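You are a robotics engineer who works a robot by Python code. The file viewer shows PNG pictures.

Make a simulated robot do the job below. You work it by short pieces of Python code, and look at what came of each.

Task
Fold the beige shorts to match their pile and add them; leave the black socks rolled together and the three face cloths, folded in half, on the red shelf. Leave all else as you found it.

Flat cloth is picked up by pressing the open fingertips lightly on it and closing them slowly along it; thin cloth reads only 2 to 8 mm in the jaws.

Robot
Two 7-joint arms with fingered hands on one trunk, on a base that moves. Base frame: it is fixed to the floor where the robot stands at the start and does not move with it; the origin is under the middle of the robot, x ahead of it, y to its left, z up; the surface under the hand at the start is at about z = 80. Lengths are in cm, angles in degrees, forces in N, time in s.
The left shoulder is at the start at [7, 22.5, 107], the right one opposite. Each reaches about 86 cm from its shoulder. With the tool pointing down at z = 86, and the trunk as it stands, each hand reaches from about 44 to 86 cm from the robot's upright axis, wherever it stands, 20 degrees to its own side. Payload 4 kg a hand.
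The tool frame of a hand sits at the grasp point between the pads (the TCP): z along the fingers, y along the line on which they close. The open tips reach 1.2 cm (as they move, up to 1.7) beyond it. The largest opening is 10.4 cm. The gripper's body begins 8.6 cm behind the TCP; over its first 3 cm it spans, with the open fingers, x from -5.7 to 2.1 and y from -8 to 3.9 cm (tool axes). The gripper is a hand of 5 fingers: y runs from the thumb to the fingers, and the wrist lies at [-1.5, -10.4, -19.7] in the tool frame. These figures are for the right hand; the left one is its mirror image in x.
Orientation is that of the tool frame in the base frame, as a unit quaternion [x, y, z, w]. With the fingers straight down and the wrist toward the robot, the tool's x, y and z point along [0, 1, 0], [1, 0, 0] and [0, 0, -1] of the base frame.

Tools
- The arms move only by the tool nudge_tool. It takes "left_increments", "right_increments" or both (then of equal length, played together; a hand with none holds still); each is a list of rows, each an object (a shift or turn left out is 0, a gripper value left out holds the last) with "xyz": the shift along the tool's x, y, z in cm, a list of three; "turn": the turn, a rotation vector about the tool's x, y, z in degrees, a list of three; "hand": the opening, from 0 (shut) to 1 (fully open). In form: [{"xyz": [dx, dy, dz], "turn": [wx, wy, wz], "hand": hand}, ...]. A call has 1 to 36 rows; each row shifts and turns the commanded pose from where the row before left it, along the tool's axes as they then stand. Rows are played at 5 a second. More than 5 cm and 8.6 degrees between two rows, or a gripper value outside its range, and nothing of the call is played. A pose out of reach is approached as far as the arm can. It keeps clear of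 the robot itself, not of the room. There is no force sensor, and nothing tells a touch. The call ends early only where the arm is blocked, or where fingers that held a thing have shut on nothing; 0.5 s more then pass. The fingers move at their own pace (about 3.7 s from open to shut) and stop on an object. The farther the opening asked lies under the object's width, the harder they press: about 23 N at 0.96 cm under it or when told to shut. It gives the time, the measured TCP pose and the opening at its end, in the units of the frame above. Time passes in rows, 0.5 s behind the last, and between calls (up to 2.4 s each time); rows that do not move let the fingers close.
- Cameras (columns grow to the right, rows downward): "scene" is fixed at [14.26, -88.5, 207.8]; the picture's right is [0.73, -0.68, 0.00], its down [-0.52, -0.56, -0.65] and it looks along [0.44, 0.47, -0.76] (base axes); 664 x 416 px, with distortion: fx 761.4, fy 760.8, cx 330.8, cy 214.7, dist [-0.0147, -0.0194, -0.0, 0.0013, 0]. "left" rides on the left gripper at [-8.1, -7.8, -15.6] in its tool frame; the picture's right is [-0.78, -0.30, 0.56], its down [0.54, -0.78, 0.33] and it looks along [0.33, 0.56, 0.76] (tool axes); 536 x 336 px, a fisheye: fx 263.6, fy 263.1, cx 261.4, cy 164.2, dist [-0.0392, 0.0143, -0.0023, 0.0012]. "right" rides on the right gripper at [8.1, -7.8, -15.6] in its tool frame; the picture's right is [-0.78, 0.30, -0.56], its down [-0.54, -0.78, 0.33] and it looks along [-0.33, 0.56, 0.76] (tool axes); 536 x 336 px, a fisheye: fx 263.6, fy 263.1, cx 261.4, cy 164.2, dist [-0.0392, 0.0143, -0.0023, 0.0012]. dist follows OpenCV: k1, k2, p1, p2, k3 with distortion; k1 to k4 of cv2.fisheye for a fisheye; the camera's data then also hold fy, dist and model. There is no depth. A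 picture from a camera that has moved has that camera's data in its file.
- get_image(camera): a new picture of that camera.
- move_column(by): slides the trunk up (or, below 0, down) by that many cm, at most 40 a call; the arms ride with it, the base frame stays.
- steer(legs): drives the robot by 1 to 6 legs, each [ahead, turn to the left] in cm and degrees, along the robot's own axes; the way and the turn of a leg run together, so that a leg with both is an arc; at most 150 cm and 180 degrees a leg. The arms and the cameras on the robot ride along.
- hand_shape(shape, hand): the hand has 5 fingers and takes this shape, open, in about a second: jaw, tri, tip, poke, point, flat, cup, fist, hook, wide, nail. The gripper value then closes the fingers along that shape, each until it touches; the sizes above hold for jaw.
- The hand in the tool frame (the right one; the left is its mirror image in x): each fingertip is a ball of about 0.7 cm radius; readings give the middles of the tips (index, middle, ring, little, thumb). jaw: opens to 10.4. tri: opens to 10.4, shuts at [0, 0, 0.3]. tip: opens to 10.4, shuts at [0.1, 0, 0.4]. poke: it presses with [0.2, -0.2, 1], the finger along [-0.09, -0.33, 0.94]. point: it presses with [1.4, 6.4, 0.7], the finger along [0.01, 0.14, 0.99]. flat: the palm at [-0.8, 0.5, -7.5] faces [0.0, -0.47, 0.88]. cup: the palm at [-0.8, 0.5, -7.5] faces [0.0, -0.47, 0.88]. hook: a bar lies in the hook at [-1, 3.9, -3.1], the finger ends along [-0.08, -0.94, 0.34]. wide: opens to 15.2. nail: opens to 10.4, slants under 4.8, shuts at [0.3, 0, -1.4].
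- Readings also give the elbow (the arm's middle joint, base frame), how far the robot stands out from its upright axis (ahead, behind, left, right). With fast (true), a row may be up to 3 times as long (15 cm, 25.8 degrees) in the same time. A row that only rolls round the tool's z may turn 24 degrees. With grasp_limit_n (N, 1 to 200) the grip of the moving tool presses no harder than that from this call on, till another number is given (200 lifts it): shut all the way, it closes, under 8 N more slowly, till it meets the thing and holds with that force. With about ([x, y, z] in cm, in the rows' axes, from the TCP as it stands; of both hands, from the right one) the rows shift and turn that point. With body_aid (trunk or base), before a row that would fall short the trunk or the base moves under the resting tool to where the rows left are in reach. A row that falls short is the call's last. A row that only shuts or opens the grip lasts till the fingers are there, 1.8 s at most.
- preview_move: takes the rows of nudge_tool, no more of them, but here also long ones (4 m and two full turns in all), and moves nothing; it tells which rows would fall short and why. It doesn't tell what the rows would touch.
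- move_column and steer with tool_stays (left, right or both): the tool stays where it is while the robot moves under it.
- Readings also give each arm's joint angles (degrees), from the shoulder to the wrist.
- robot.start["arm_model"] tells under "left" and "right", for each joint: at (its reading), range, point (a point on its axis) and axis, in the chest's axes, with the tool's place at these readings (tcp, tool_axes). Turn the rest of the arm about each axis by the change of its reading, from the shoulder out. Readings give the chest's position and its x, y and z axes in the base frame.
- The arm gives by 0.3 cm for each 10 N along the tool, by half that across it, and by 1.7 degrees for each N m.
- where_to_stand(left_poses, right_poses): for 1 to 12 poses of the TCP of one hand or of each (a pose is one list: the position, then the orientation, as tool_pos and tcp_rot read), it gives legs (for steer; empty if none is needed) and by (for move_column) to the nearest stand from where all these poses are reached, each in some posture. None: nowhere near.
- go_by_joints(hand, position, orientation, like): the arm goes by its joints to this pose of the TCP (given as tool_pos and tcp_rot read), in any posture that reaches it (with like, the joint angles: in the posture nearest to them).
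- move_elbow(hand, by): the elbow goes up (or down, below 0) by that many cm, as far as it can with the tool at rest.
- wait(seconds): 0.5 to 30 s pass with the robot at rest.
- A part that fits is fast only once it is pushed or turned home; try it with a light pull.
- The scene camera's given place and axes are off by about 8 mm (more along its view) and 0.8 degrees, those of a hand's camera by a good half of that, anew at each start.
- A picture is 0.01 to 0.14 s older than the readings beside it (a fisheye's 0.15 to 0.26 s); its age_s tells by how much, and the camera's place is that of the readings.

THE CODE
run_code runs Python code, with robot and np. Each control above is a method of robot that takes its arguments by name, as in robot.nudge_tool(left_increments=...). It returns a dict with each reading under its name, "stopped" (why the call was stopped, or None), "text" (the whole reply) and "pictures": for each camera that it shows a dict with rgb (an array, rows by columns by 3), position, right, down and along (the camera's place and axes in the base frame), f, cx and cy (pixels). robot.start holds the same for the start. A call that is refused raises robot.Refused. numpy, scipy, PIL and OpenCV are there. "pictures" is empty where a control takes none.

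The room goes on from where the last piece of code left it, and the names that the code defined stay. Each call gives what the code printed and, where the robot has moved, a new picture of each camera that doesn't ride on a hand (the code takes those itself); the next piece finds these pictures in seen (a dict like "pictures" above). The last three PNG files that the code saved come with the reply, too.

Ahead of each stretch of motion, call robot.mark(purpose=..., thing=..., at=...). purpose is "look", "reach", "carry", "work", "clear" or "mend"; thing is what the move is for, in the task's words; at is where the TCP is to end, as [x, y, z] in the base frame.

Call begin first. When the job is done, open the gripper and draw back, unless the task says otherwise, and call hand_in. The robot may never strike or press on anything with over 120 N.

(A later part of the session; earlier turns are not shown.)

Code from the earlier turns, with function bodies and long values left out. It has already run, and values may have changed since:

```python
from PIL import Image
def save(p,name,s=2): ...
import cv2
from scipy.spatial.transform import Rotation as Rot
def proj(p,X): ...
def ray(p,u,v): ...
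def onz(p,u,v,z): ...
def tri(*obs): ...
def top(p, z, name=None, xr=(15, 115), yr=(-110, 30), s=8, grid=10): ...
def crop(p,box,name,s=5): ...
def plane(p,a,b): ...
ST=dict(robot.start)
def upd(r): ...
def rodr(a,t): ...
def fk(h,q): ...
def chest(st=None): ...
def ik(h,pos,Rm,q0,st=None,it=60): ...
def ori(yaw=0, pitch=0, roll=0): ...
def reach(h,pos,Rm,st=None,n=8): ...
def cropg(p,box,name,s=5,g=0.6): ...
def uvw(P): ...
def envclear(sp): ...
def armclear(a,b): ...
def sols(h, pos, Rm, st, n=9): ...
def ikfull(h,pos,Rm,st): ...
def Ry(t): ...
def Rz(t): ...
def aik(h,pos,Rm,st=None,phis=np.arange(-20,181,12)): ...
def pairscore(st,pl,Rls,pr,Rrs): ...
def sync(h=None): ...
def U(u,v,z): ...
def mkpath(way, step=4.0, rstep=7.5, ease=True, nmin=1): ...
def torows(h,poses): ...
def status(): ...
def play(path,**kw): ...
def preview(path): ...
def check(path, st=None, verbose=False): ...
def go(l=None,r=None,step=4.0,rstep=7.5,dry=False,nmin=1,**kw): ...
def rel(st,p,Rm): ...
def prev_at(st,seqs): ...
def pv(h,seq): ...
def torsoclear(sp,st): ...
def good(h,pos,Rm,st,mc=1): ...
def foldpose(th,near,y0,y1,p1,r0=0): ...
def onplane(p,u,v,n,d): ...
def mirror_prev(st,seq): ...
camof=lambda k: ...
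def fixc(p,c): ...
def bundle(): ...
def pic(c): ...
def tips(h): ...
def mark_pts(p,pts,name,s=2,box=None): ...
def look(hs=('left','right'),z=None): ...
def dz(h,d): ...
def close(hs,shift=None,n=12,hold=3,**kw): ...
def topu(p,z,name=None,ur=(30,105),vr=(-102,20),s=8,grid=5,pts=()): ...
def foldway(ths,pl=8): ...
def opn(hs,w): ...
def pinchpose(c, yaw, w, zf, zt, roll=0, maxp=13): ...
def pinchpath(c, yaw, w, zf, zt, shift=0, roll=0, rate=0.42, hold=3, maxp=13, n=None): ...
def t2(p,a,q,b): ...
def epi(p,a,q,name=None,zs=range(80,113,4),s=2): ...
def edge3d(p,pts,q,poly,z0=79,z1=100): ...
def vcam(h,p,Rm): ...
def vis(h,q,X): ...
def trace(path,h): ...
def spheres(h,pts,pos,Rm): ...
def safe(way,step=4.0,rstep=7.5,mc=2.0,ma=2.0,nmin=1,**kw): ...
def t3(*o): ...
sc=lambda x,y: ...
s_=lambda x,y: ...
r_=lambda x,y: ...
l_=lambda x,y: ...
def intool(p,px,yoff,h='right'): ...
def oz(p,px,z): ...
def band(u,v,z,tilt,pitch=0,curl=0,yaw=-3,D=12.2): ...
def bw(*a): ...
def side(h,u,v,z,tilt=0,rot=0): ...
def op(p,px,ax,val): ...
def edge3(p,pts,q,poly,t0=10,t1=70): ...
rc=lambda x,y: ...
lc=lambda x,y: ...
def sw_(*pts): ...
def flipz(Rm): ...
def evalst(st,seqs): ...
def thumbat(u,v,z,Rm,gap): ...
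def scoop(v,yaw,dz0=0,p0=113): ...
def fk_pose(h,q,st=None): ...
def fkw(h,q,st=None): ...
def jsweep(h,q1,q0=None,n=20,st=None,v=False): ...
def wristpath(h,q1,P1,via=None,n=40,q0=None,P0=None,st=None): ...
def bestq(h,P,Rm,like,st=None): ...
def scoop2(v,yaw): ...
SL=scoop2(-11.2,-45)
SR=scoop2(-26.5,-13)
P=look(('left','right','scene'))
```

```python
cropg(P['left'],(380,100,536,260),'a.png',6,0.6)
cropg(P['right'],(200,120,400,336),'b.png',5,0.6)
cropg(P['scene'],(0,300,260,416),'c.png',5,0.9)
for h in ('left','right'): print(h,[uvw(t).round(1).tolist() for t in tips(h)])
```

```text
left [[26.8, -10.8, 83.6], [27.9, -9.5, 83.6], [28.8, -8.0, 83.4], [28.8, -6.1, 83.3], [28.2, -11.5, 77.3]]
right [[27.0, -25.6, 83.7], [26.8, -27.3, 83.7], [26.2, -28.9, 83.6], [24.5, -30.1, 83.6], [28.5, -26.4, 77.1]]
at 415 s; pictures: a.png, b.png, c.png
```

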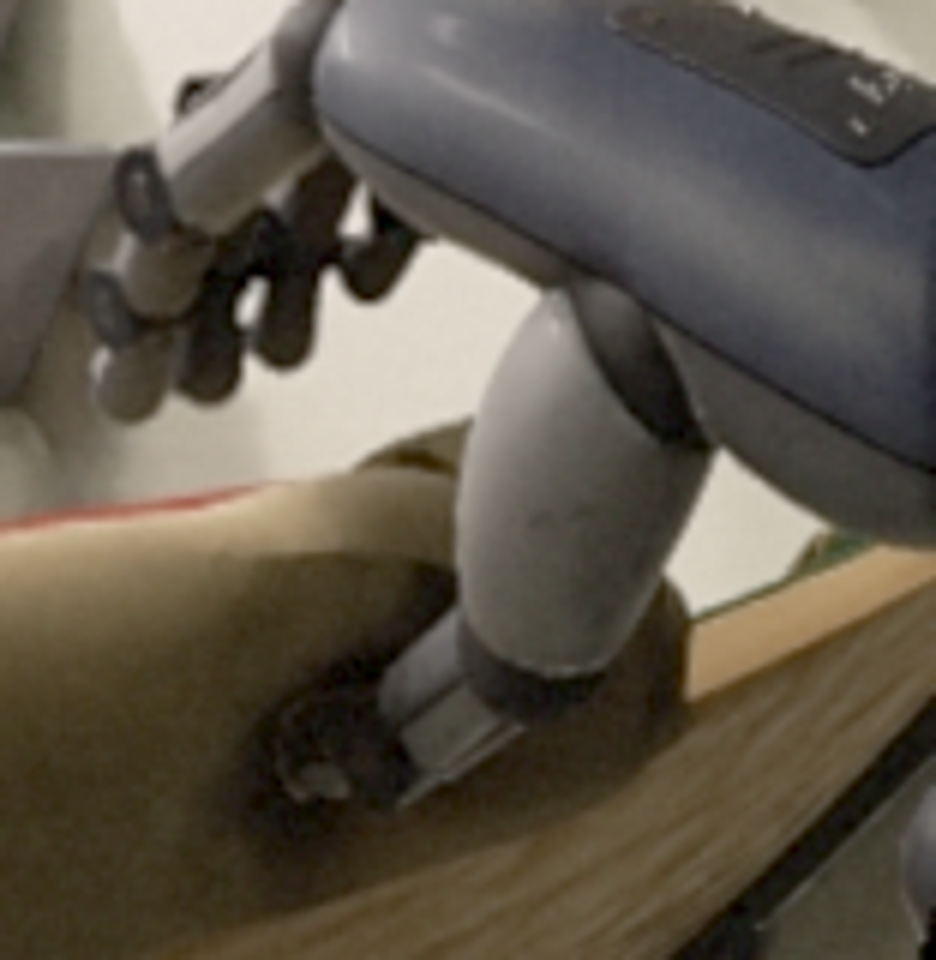

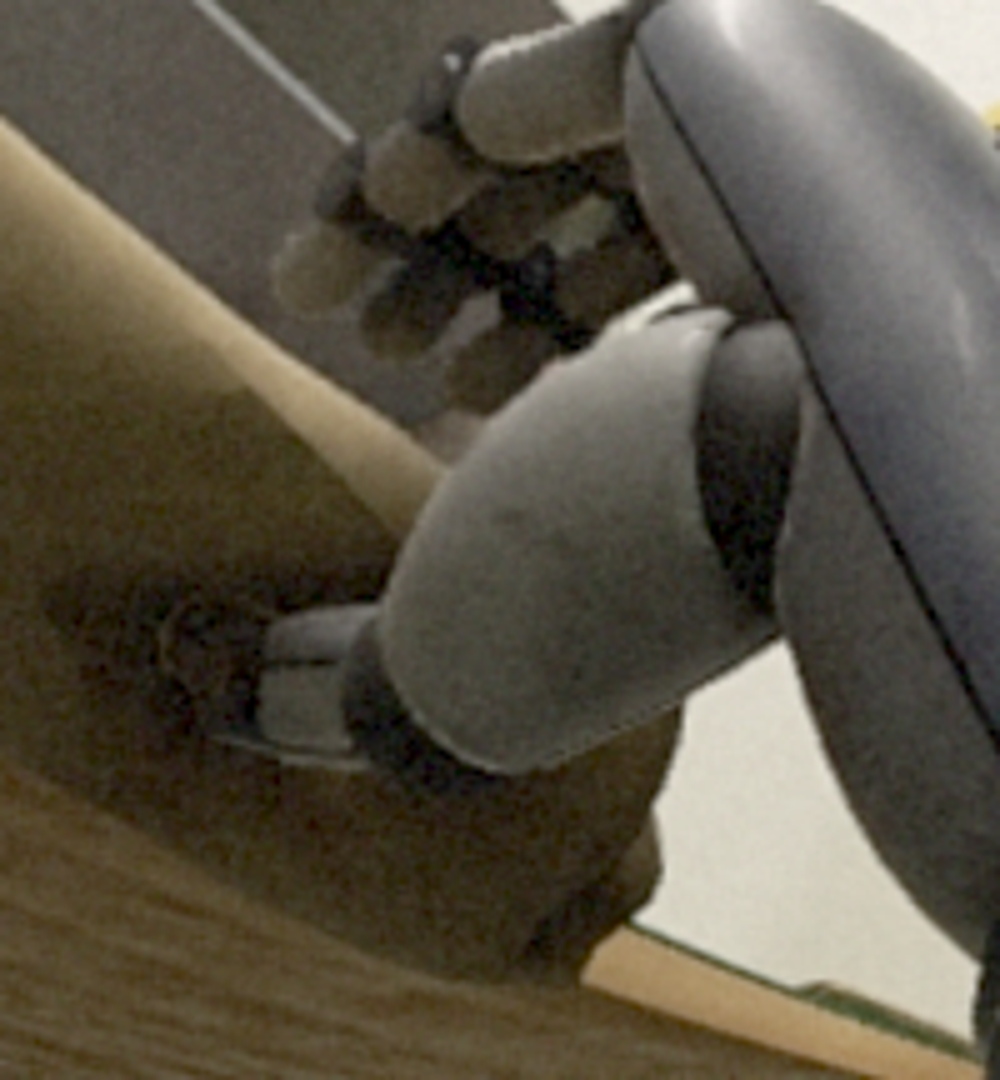

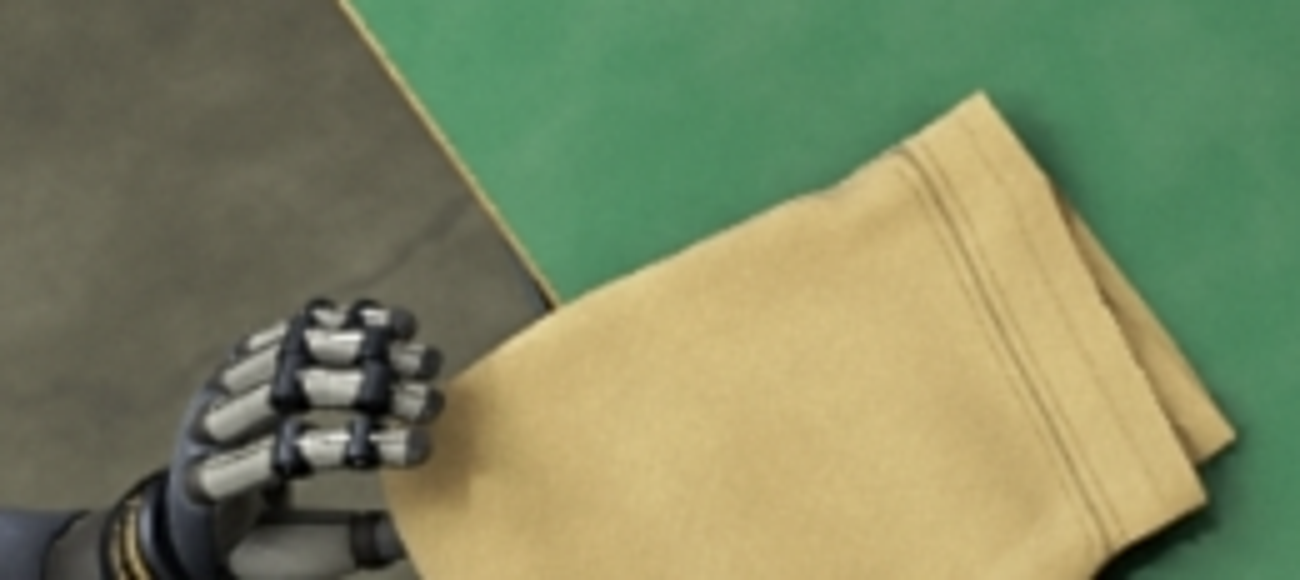

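```python
for z in (79,80,81): print(z,[op(P['scene'],px,2,z).tolist() for px in [(153,790),(157,808),(168,830),(178,752),(222,722)]])
L=P['left']; Rr=P['right']
for v in (-12,-16,-20,-24): 
    pts=[U(u,v,z) for u in (24,26,28) for z in (78,80,82)]
    print(v,[(np.array(proj(L,np.array(X)))*2).round().tolist() for X in pts])
def grid(p,name,pts,lab,box=None,s=4,g=0.6):
    a=(255*(p['rgb']/255.)**g).astype(np.uint8); box=box or (0,0,a.shape[1],a.shape[0])
    im=np.array(Image.fromarray(a).crop(box).resize(((box[2]-box[0])*s,(box[3]-box[1])*s),Image.BICUBIC))
    for X,l in zip(pts,lab):
        q=proj(p,np.array(X,float)); c=(int((q[0]-box[0]+.5)*s),int((q[1]-box[1]+.5)*s)); cv2.circle(im,c,3,(0,255,255),-1); cv2.putText(im,str(l),(c[0]+4,c[1]-3),0,0.4,(0,255,255),1)
    Image.fromarray(im).save(name)
pts=[(u,-11.5,z) for u in (24,26,28,30) for z in (78,80,82)]
grid(Rr,'a.png',[U(*x) for x in pts],[f'{x[0]},{x[2]}' for x in pts],(0,0,200,160),6)
pts=[(u,-26.5,z) for u in (24,26,28,30) for z in (78,80,82)]
grid(L,'b.png',[U(*x) for x in pts],[f'{x[0]},{x[2]}' for x in pts],(360,110,536,260),6)
```

```text
79 [[25.7, -8.1, 79.0], [25.1, -9.9, 79.0], [24.8, -12.5, 79.0], [29.4, -6.0, 79.0], [34.1, -5.9, 79.0]]
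80 [[25.6, -8.7, 80.0], [25.0, -10.5, 80.0], [24.8, -13.1, 80.0], [29.3, -6.7, 80.0], [34.0, -6.5, 80.0]]
81 [[25.6, -9.3, 81.0], [25.0, -11.1, 81.0], [24.7, -13.7, 81.0], [29.2, -7.3, 81.0], [33.9, -7.2, 81.0]]
-12 [[577.0, 404.0], [562.0, 355.0], [549.0, 313.0], [567.0, 445.0], [555.0, 397.0], [544.0, 355.0], [559.0, 479.0], [549.0, 433.0], [539.0, 392.0]]
-16 [[701.0, 391.0], [679.0, 346.0], [659.0, 308.0], [683.0, 431.0], [664.0, 387.0], [646.0, 348.0], [667.0, 464.0], [650.0, 422.0], [635.0, 383.0]]
-20 [[799.0, 378.0], [774.0, 338.0], [750.0, 303.0], [777.0, 416.0], [755.0, 376.0], [734.0, 341.0], [757.0, 448.0], [737.0, 410.0], [719.0, 375.0]]
-24 [[873.0, 367.0], [847.0, 332.0], [823.0, 300.0], [850.0, 402.0], [828.0, 367.0], [806.0, 335.0], [829.0, 432.0], [809.0, 398.0], [789.0, 367.0]]
at 415 s; pictures: a.png, b.png
```

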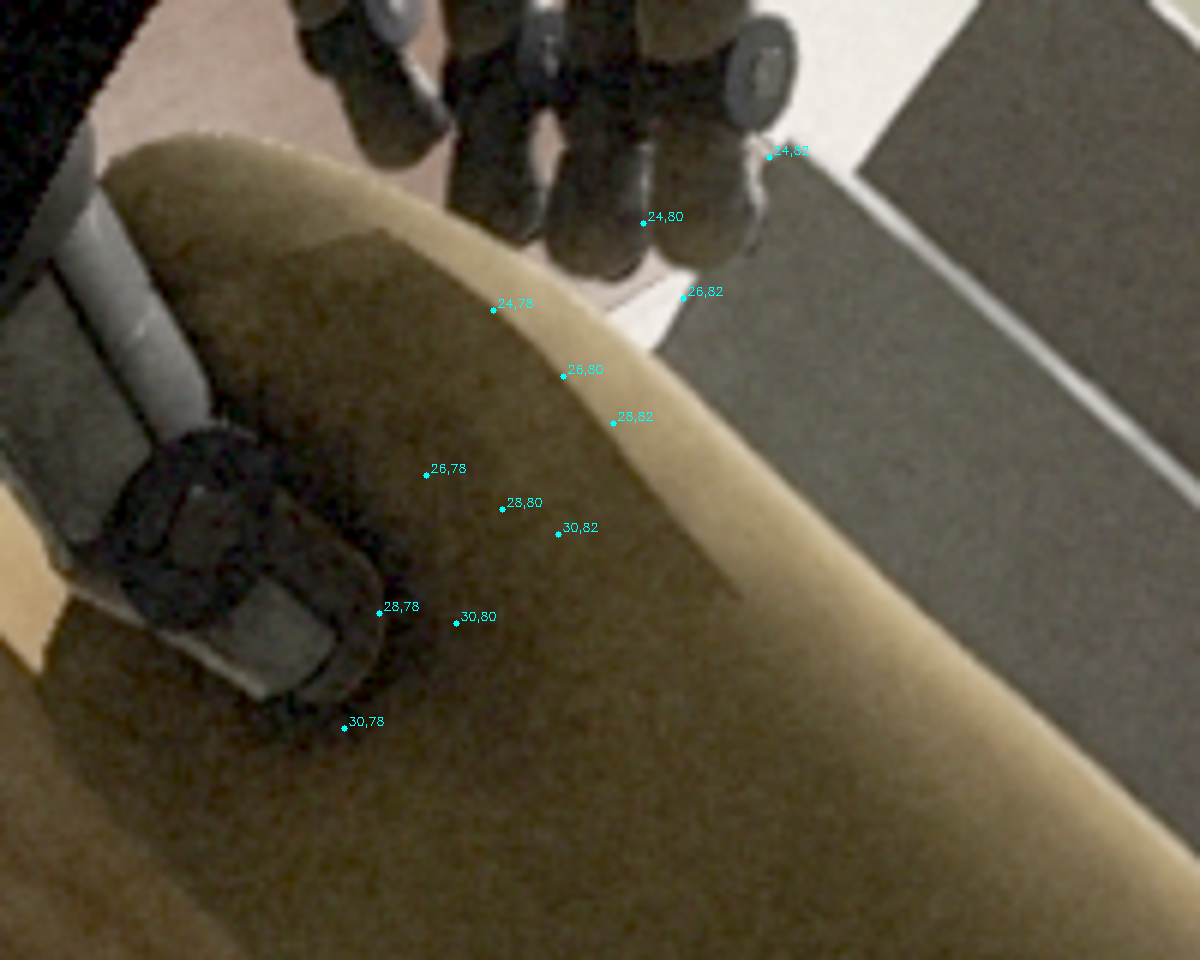

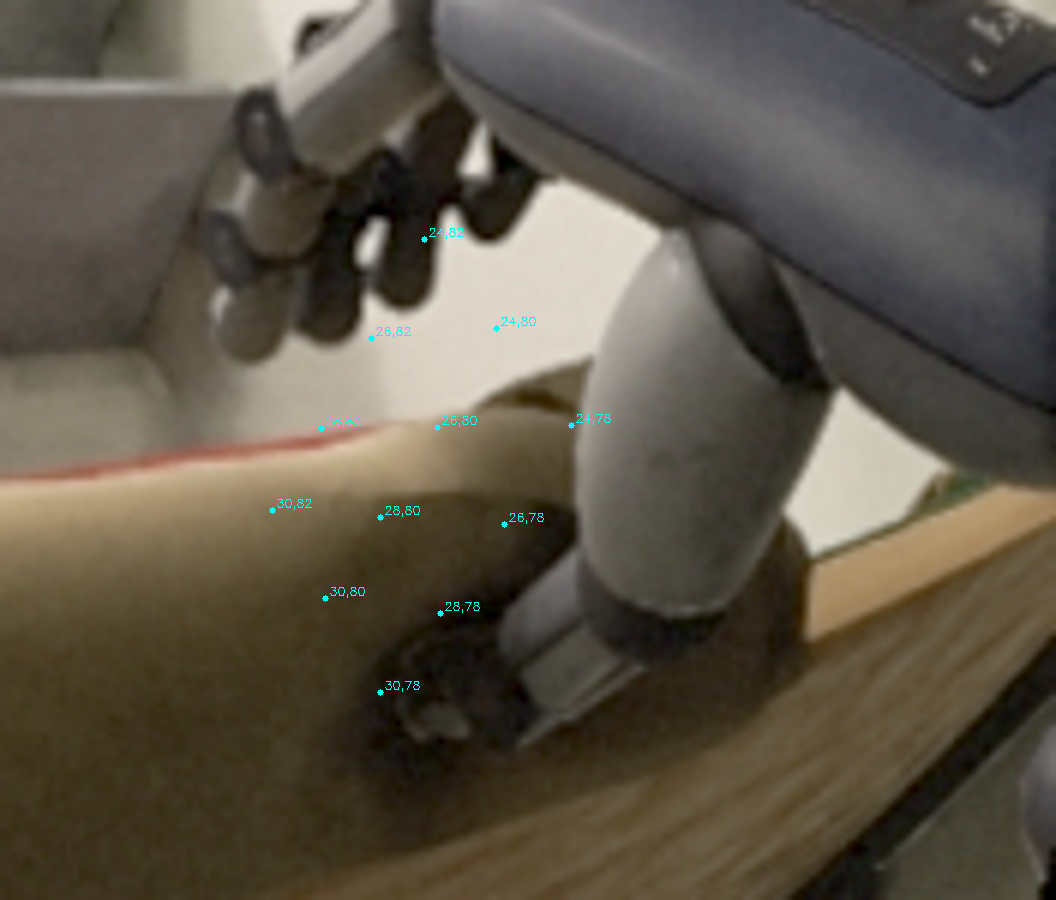

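```python
RZ=lambda a: Rot.from_euler('z',a,degrees=True).as_matrix()
RL=ori(-45,93,0); RRs=ori(-13,93,0)@RZ(-18)
way={'left':[(U(28.0,-11.6,80.1),ori(-45,98,0),3.0),(U(28.6,-11.8,80.0),RL,0.8),(U(28.6,-11.8,80.0),RL,0)],
     'right':[(U(27.6,-25.6,80.0),ori(-13,98,0)@RZ(-9),3.8),(U(27.8,-25.2,79.7),RRs,2.0),(U(27.8,-25.2,79.7),RRs,1.4)]}
p=mkpath(way,0.3,3,nmin=10); 
for h in p: p[h]+=[p[h][-1]]*2
print(check(p),preview(p)[:200])
robot.mark(purpose='reach',thing='beige shorts',at=[float(x) for x in way['left'][-1][0]])
play(p); status()
P=look(('left','right','scene'))
cropg(P['left'],(340,100,536,260),'c.png',5,0.6)
```

```text
(13, {'left': (5.8, 'table', 9), 'right': (7.1, 'trolley', 10), 'arms': (3.0, 2)}, {'left': [-9.0, 19.0, 73.0], 'right': [-19.0, -45.0, 69.0]}) every row is in reach
left fingertips at the last pose, as now bent (base frame): [[27.6, -13.9, 83.2], [28.8, -12.7, 83.2], [29.8, -11.2, 83.3], [30.0, -9.3, 83.4], [28.3, -13.6, 76.6]]
right fingert
left [ 27.86 -13.28  79.93] err [-0.07  0.03 -0.07] 0.2 w 0.0 elbow [-9.3, 19.4, 73.5] q [-18.0, 38.0, -24.0, 118.0, 16.0, 47.0, 10.0]
right [ 26.46 -26.66  79.64] err [ 0.04 -0.02 -0.06] 0.5 w 1.4 elbow [-19.0, -44.5, 69.3] q [-27.0, 2.0, -39.0, 116.0, 22.0, 45.0, -72.0]
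base [-11.58, -22.29, -2.5] chest [-11.48, -22.42, 99.48] t 418.1
at 419 s; pictures: scene, a.png, b.png, c.png
```

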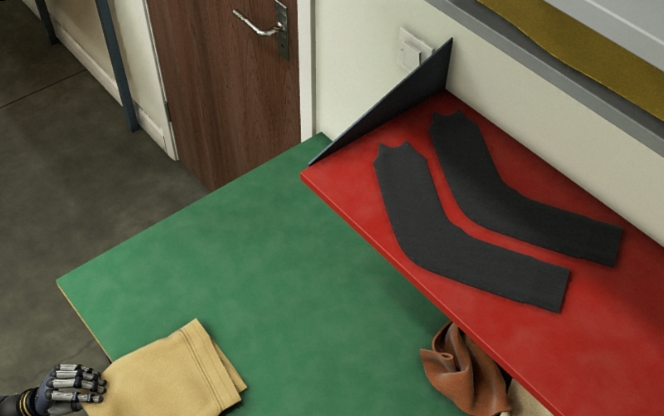

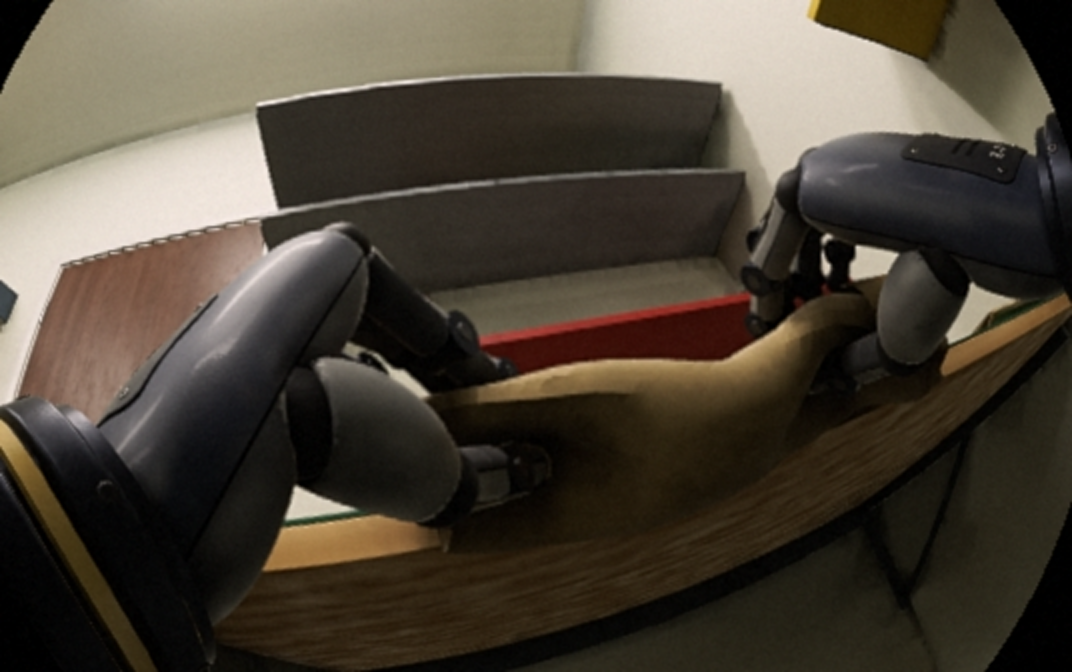

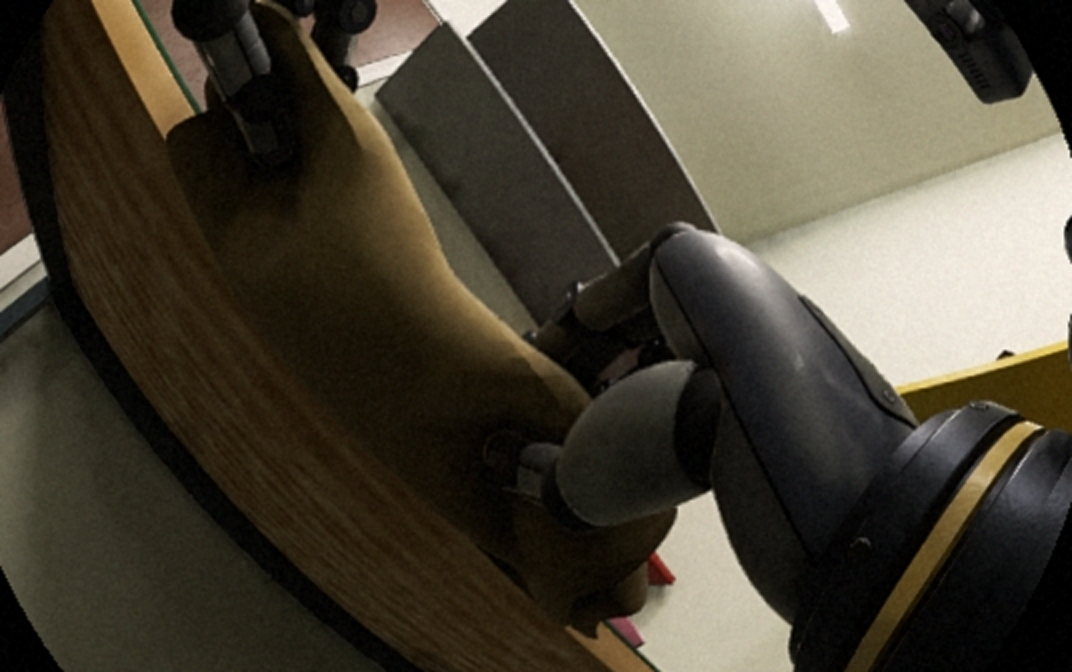

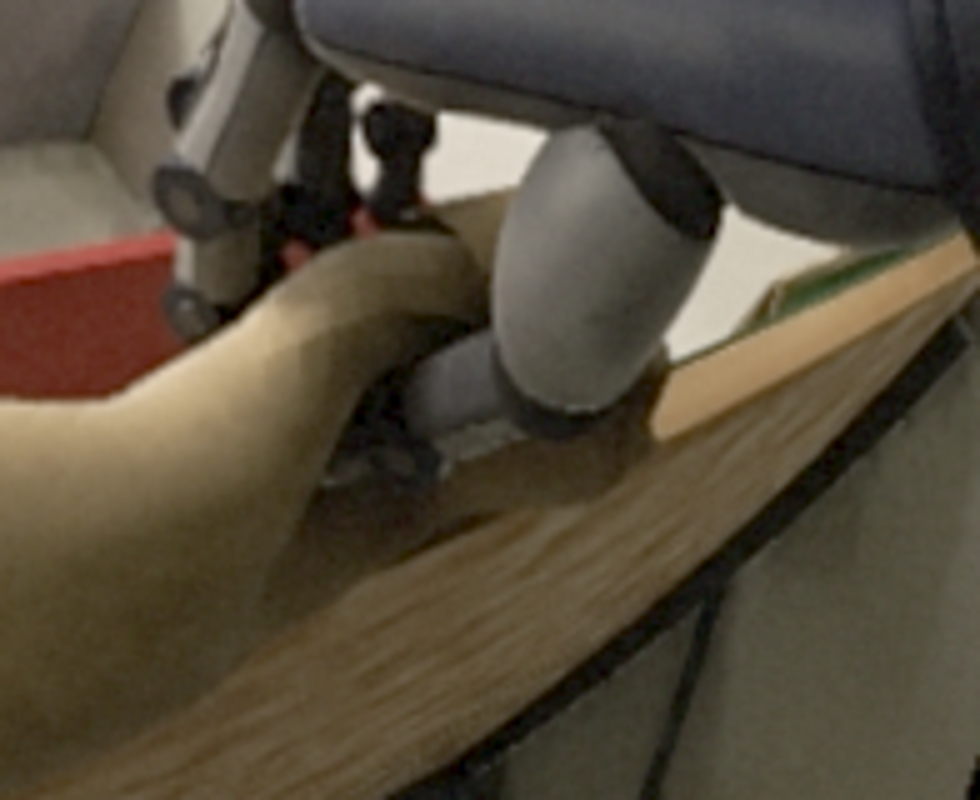

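```python
robot.mark(purpose='work',thing='beige shorts',at=[float(x) for x in U(28.0,-31.2,79.7)])
ok=safe({'right':[(U(28.0,-31.2,79.7),RRs,1.4)]},1.0,3)
P=look(('left','right','scene'))
cropg(P['left'],(340,100,536,260),'c.png',5,0.6)
```

```text
(8, {'left': (5.8, 'table', 0), 'right': (5.4, 'trolley', 7), 'arms': (5.0, 0)}, {'left': [-9.0, 19.0, 73.0], 'right': [-20.0, -49.0, 70.0]})
left [ 27.87 -13.31  79.94] err [-0.06 -0.   -0.06] 0.2 w 0.0 elbow [-9.3, 19.4, 73.5] q [-18.0, 37.0, -24.0, 118.0, 16.0, 47.0, 10.0]
right [ 26.34 -32.63  79.68] err [ 0.04  0.02 -0.02] 0.5 w 0.82 elbow [-20.0, -49.0, 70.1] q [-29.0, 10.0, -33.0, 122.0, 26.0, 45.0, -68.0]
base [-11.58, -22.29, -2.5] chest [-11.49, -22.4, 99.45] t 421.4
at 421 s; pictures: scene, a.png, b.png, c.png
```

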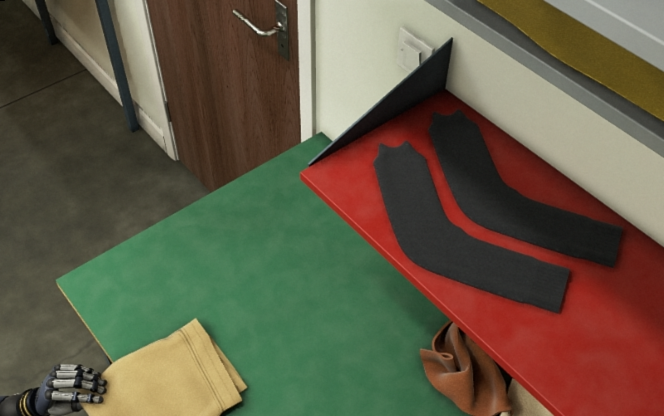

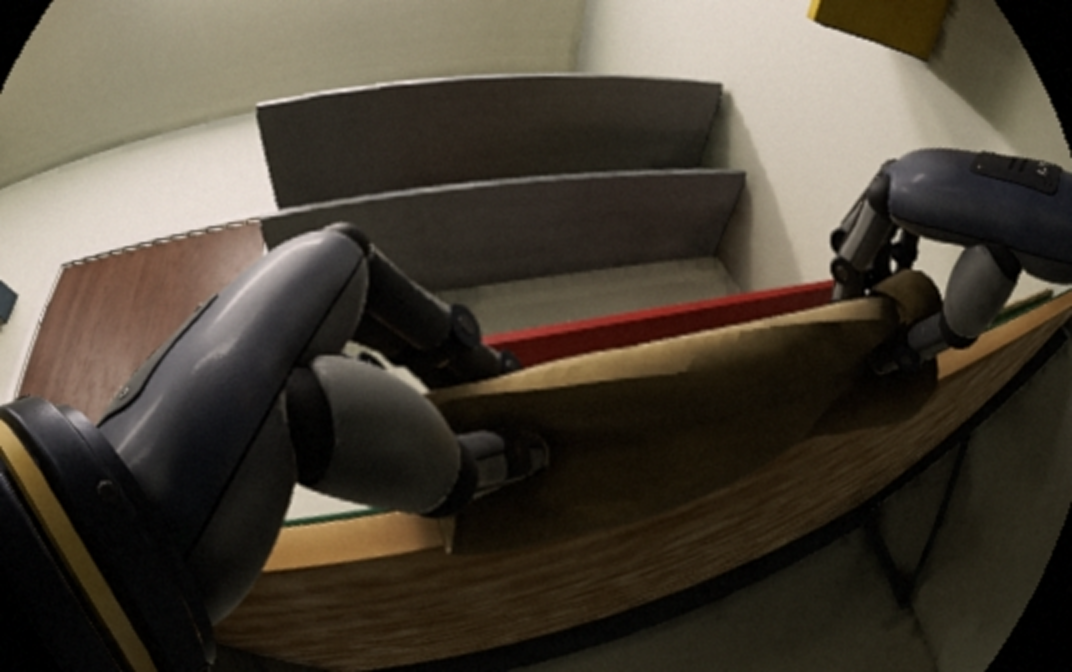

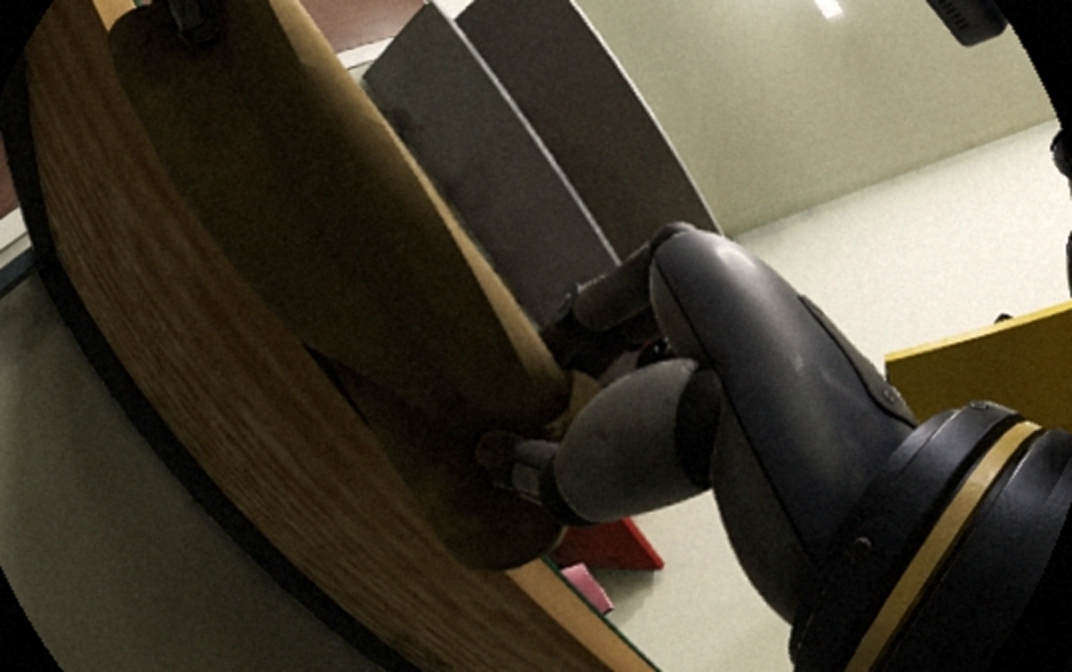

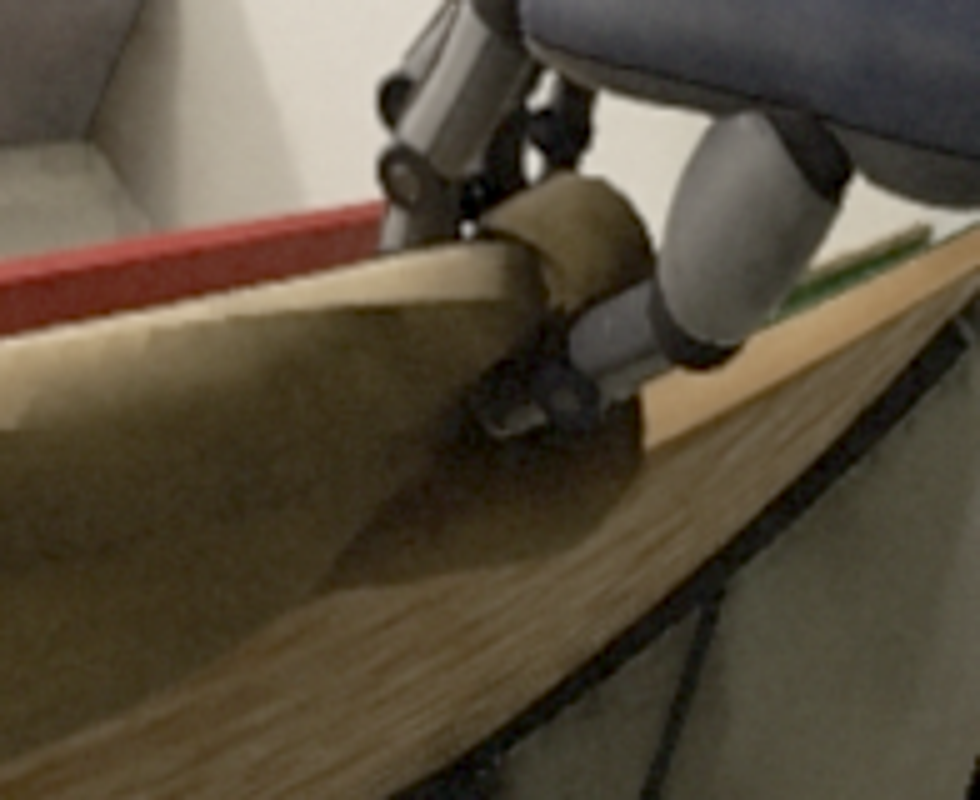

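```python
cropg(P['left'],(400,110,500,210),'a.png',9,0.55)
cropg(P['right'],(210,130,350,300),'b.png',6,0.5)
for h in ('left','right'): print(h,[uvw(t).round(1).tolist() for t in tips(h)])
print(t2(P['left'],(886,316),P['right'],(545,432)), t2(P['left'],(876,296),P['right'],(570,372)))
print(ST['right_opening'] if 'right_opening' in ST else [k for k in ST])
```

```text
left [[28.4, -12.6, 80.6], [29.6, -11.3, 80.4], [30.6, -9.9, 80.2], [30.4, -7.9, 80.1], [28.8, -12.2, 78.9]]
right [[28.5, -30.4, 80.6], [28.3, -31.9, 81.1], [27.5, -33.5, 81.0], [26.1, -34.7, 81.5], [28.4, -31.6, 78.3]]
(array([ 27.1, -31.8,  80. ]), 0.02) (array([ 25.4, -30.1,  80.6]), 0.33)
['stopped', 'text', 'time_s', 'left_tool_pos', 'left_tcp_rot', 'left_gripper_width', 'left_shape', 'left_fingertips', 'left_joint angles', 'left_elbow', 'right_tool_pos', 'right_tcp_rot', 'right_gripper_width', 'right_shape', 'right_fingertips', 'right_joint angles', 'right_elbow', 'trunk travel left (down, up)', 'robot x, y, heading', 'stands out', 'chest position', 'chest axes', 'pictures', 'arm_model', "left joints allow a turn about the tool's z of", "right joints allow a turn about the tool's z of", 'stopped in row 5 (right hand)', 'left hand out of reach, approached as far as the arm can']
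at 421 s; pictures: a.png, b.png
```

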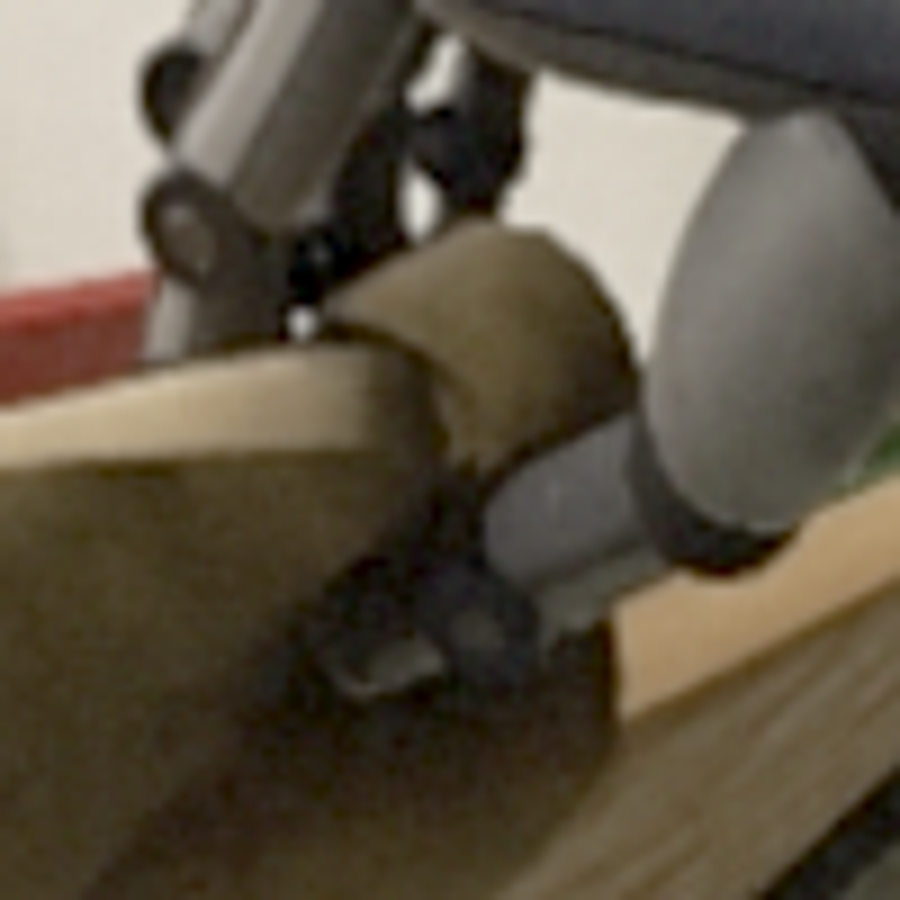

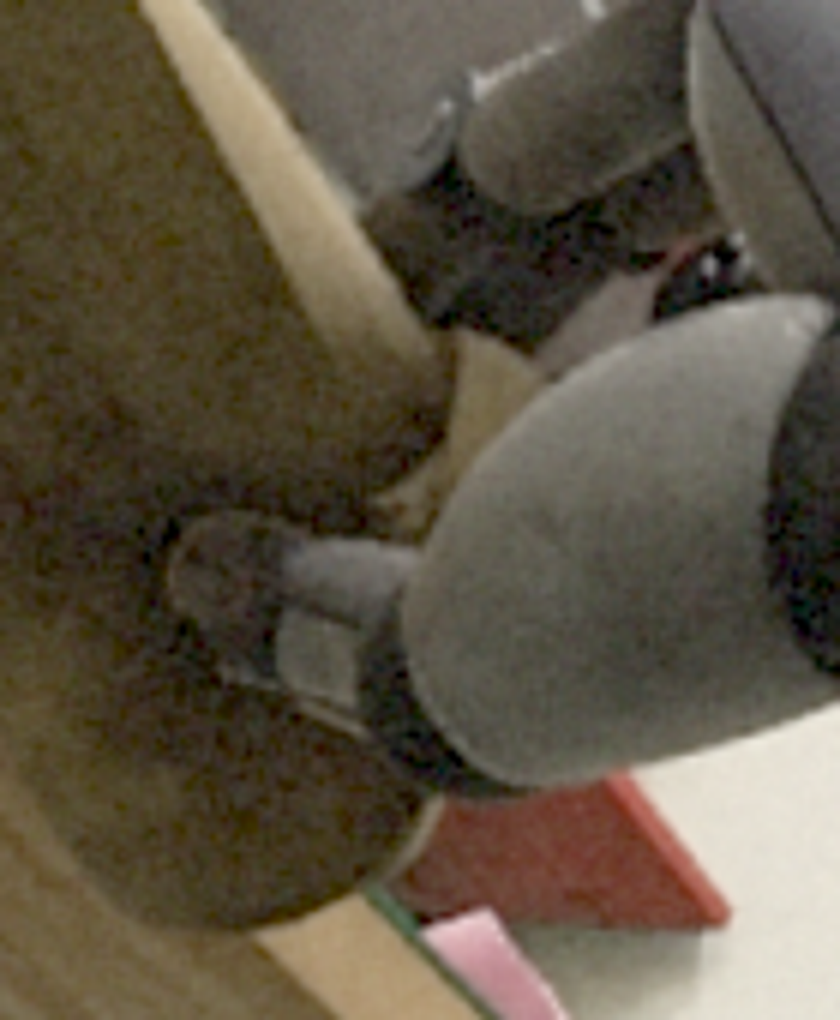

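```python
robot.mark(purpose='work',thing='beige shorts',at=[float(x) for x in U(27.6,-34.2,79.7)])
ok=safe({'right':[(U(27.6,-34.2,79.7),RRs,1.4)]},0.7,3)
P=look(('left','right','scene'))
cropg(P['left'],(400,100,520,220),'c.png',8,0.55)
```

```text
(6, {'left': (5.8, 'table', 0), 'right': (4.7, 'trolley', 5), 'arms': (10.7, 0)}, {'left': [-9.0, 19.0, 73.0], 'right': [-21.0, -51.0, 71.0]})
left [ 27.87 -13.3   79.93] err [-0.06  0.01 -0.07] 0.2 w 0.0 elbow [-9.3, 19.4, 73.5] q [-18.0, 37.0, -24.0, 118.0, 16.0, 46.0, 10.0]
right [ 25.75 -35.67  79.65] err [ 0.01 -0.05 -0.05] 0.5 w 0.82 elbow [-20.9, -51.5, 70.9] q [-31.0, 14.0, -30.0, 124.0, 28.0, 46.0, -66.0]
base [-11.58, -22.29, -2.5] chest [-11.48, -22.43, 99.44] t 422.9
at 424 s; pictures: scene, a.png, b.png, c.png
```

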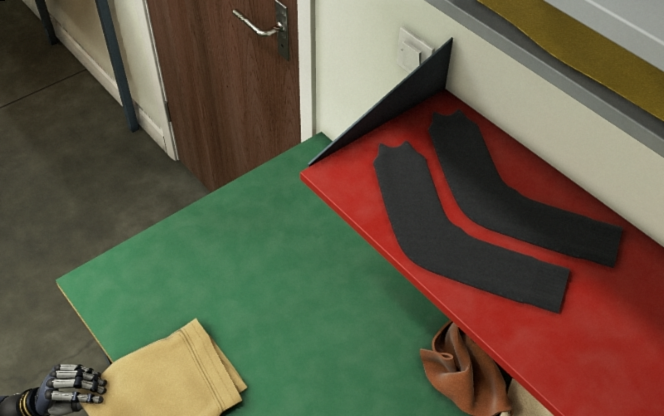

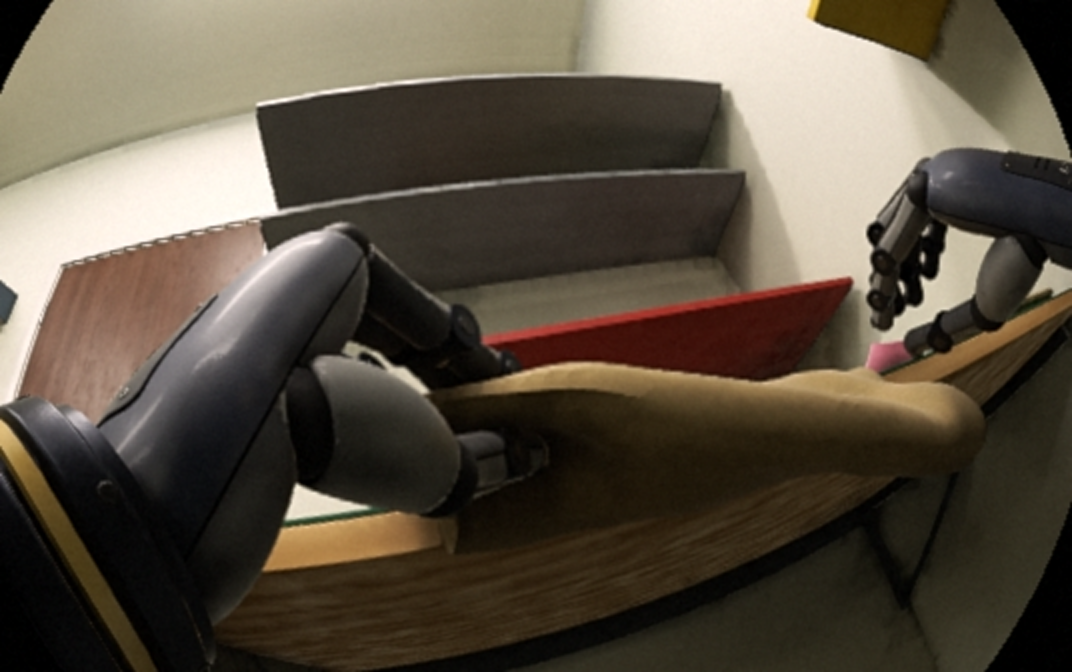

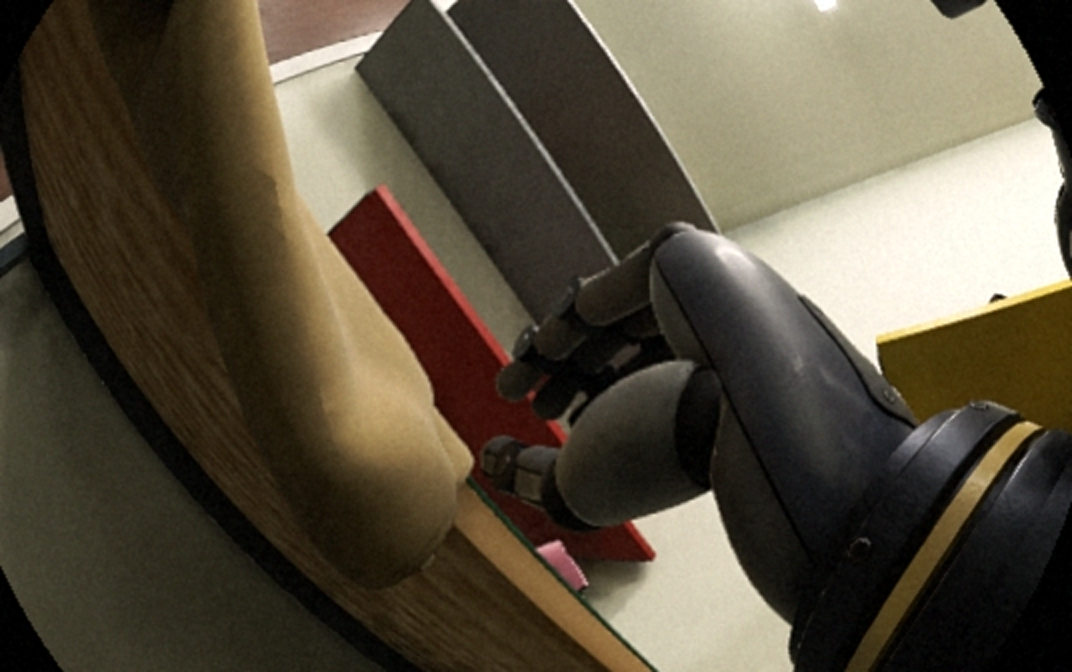

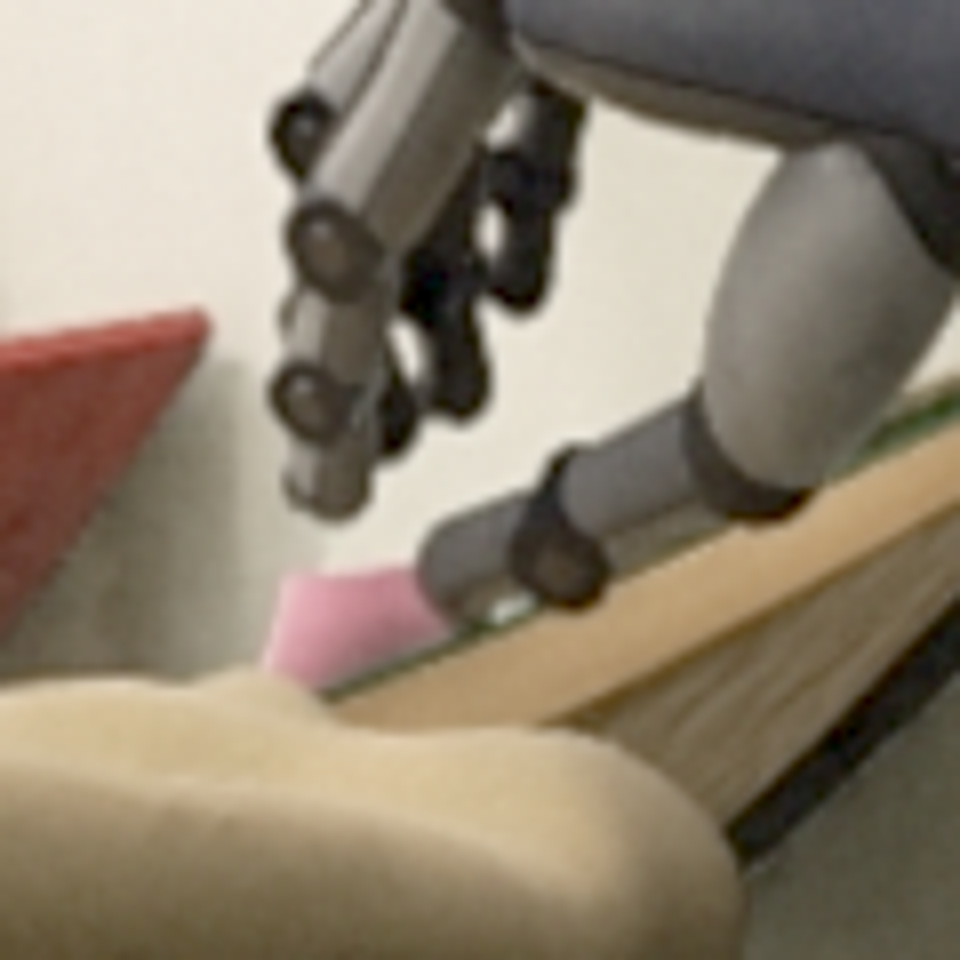

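```python
L=P['left']; Rr=P['right']
cropg(L,(380,160,520,260),'a.png',8,0.55); cropg(Rr,(90,140,270,310),'b.png',6,0.55)
for a,b in [((984,425),(425,565)),((950,384),(457,500)),((965,470),(385,588)),((862,368),(472,462))]: print(t2(L,a,Rr,b))
```

```text
(array([ 26.6, -33.9,  72.7]), 0.58)
(array([ 27.1, -33.8,  75.4]), 0.33)
(array([ 29.7, -35. ,  71.6]), 0.84)
(array([ 34.4, -37.1,  81. ]), 0.14)
at 424 s; pictures: a.png, b.png
```

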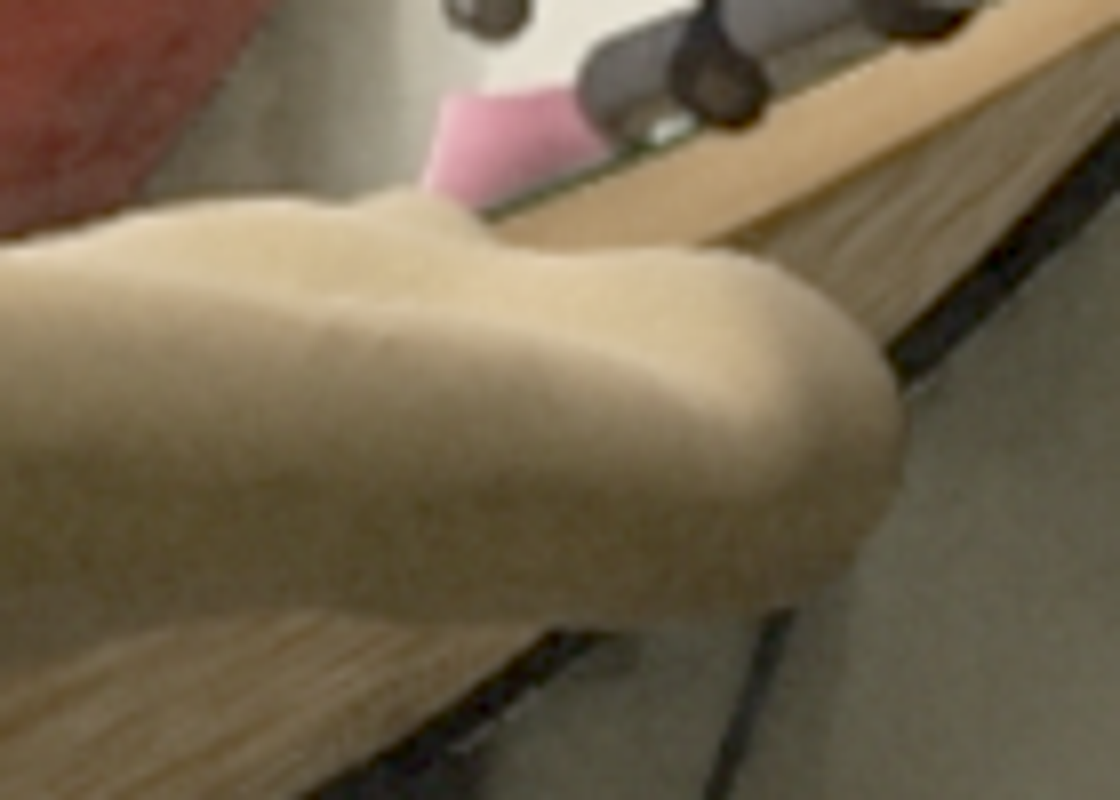

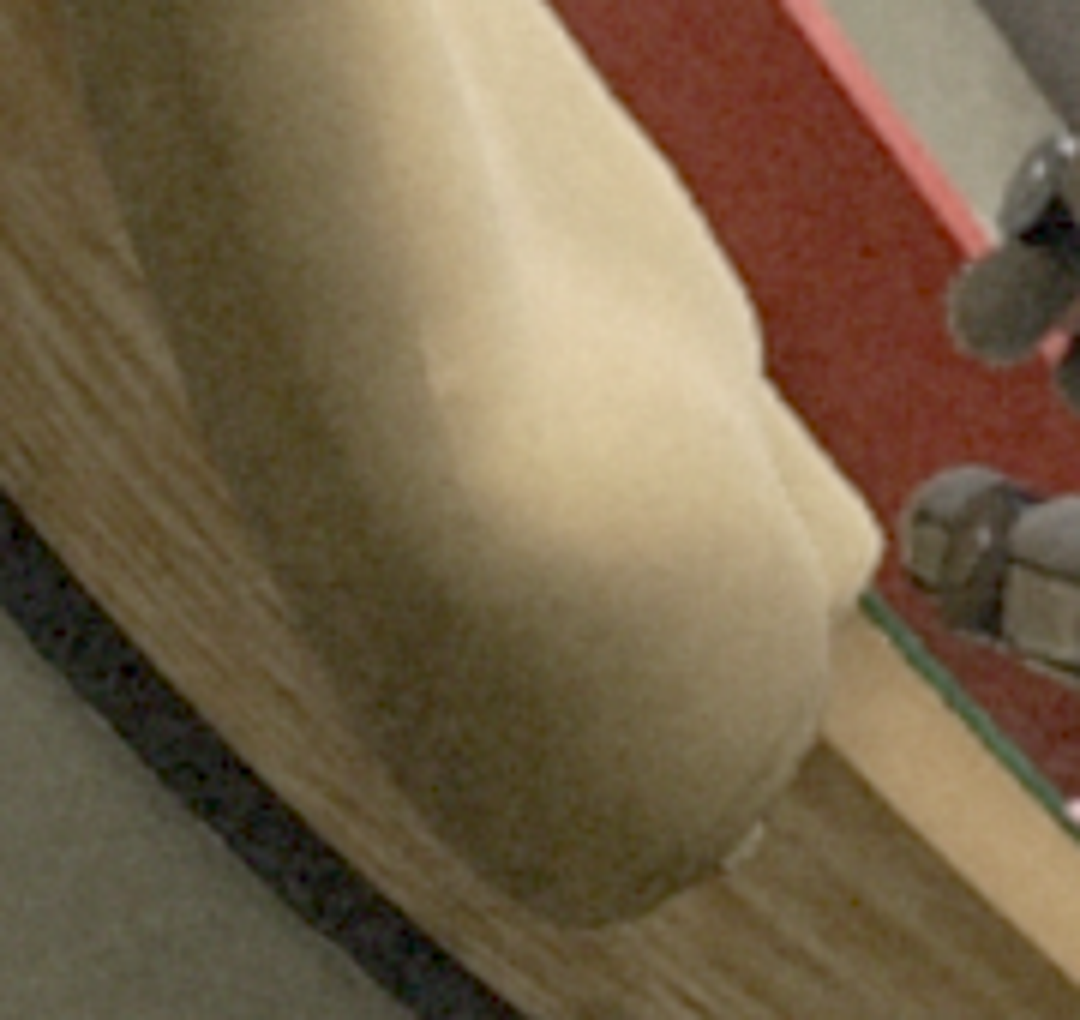

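```python
f=lambda u,v,z,p,g,a=0,y=-13: thumbat(u,v,z,ori(y,p,0)@RZ(a),g)
A=[f(28.5,-37.3,74.5,104,5,-12),f(30.3,-37.2,69.6,118,8.5,-4),f(31.6,-33.5,68.6,121,9.5),f(32,-29.6,69.2,121,9.5),f(32.2,-29.3,72,119,8.3),f(30.6,-29.3,74.9,112,6.6),f(28.7,-29.5,77.4,103,4.8)]
B=[f(24,-33,76,104,5,-12),f(23.5,-30.5,70,118,8.5,-4),f(27.5,-29.6,68.6,121,9.5),f(32,-29.4,69.2,121,9.5)]+A[4:]
for W in (A,B):
    p=mkpath({'right':W},2,6); print(check(p),preview(p)[:60])
```

```text
(14, {'left': (5.8, 'table', 0), 'right': (5.5, 'trolley', 0), 'arms': (6.5, 13)}, {'left': [-9.0, 19.0, 73.0], 'right': [-16.0, -47.0, 68.0]}) every row is in reach
right fingertips at the last pose, as 
(15, {'left': (5.8, 'table', 0), 'right': (4.7, 'trolley', 0), 'arms': (6.5, 14)}, {'left': [-9.0, 19.0, 73.0], 'right': [-15.0, -47.0, 68.0]}) every row is in reach
right fingertips at the last pose, as
at 424 s; pictures: scene
```

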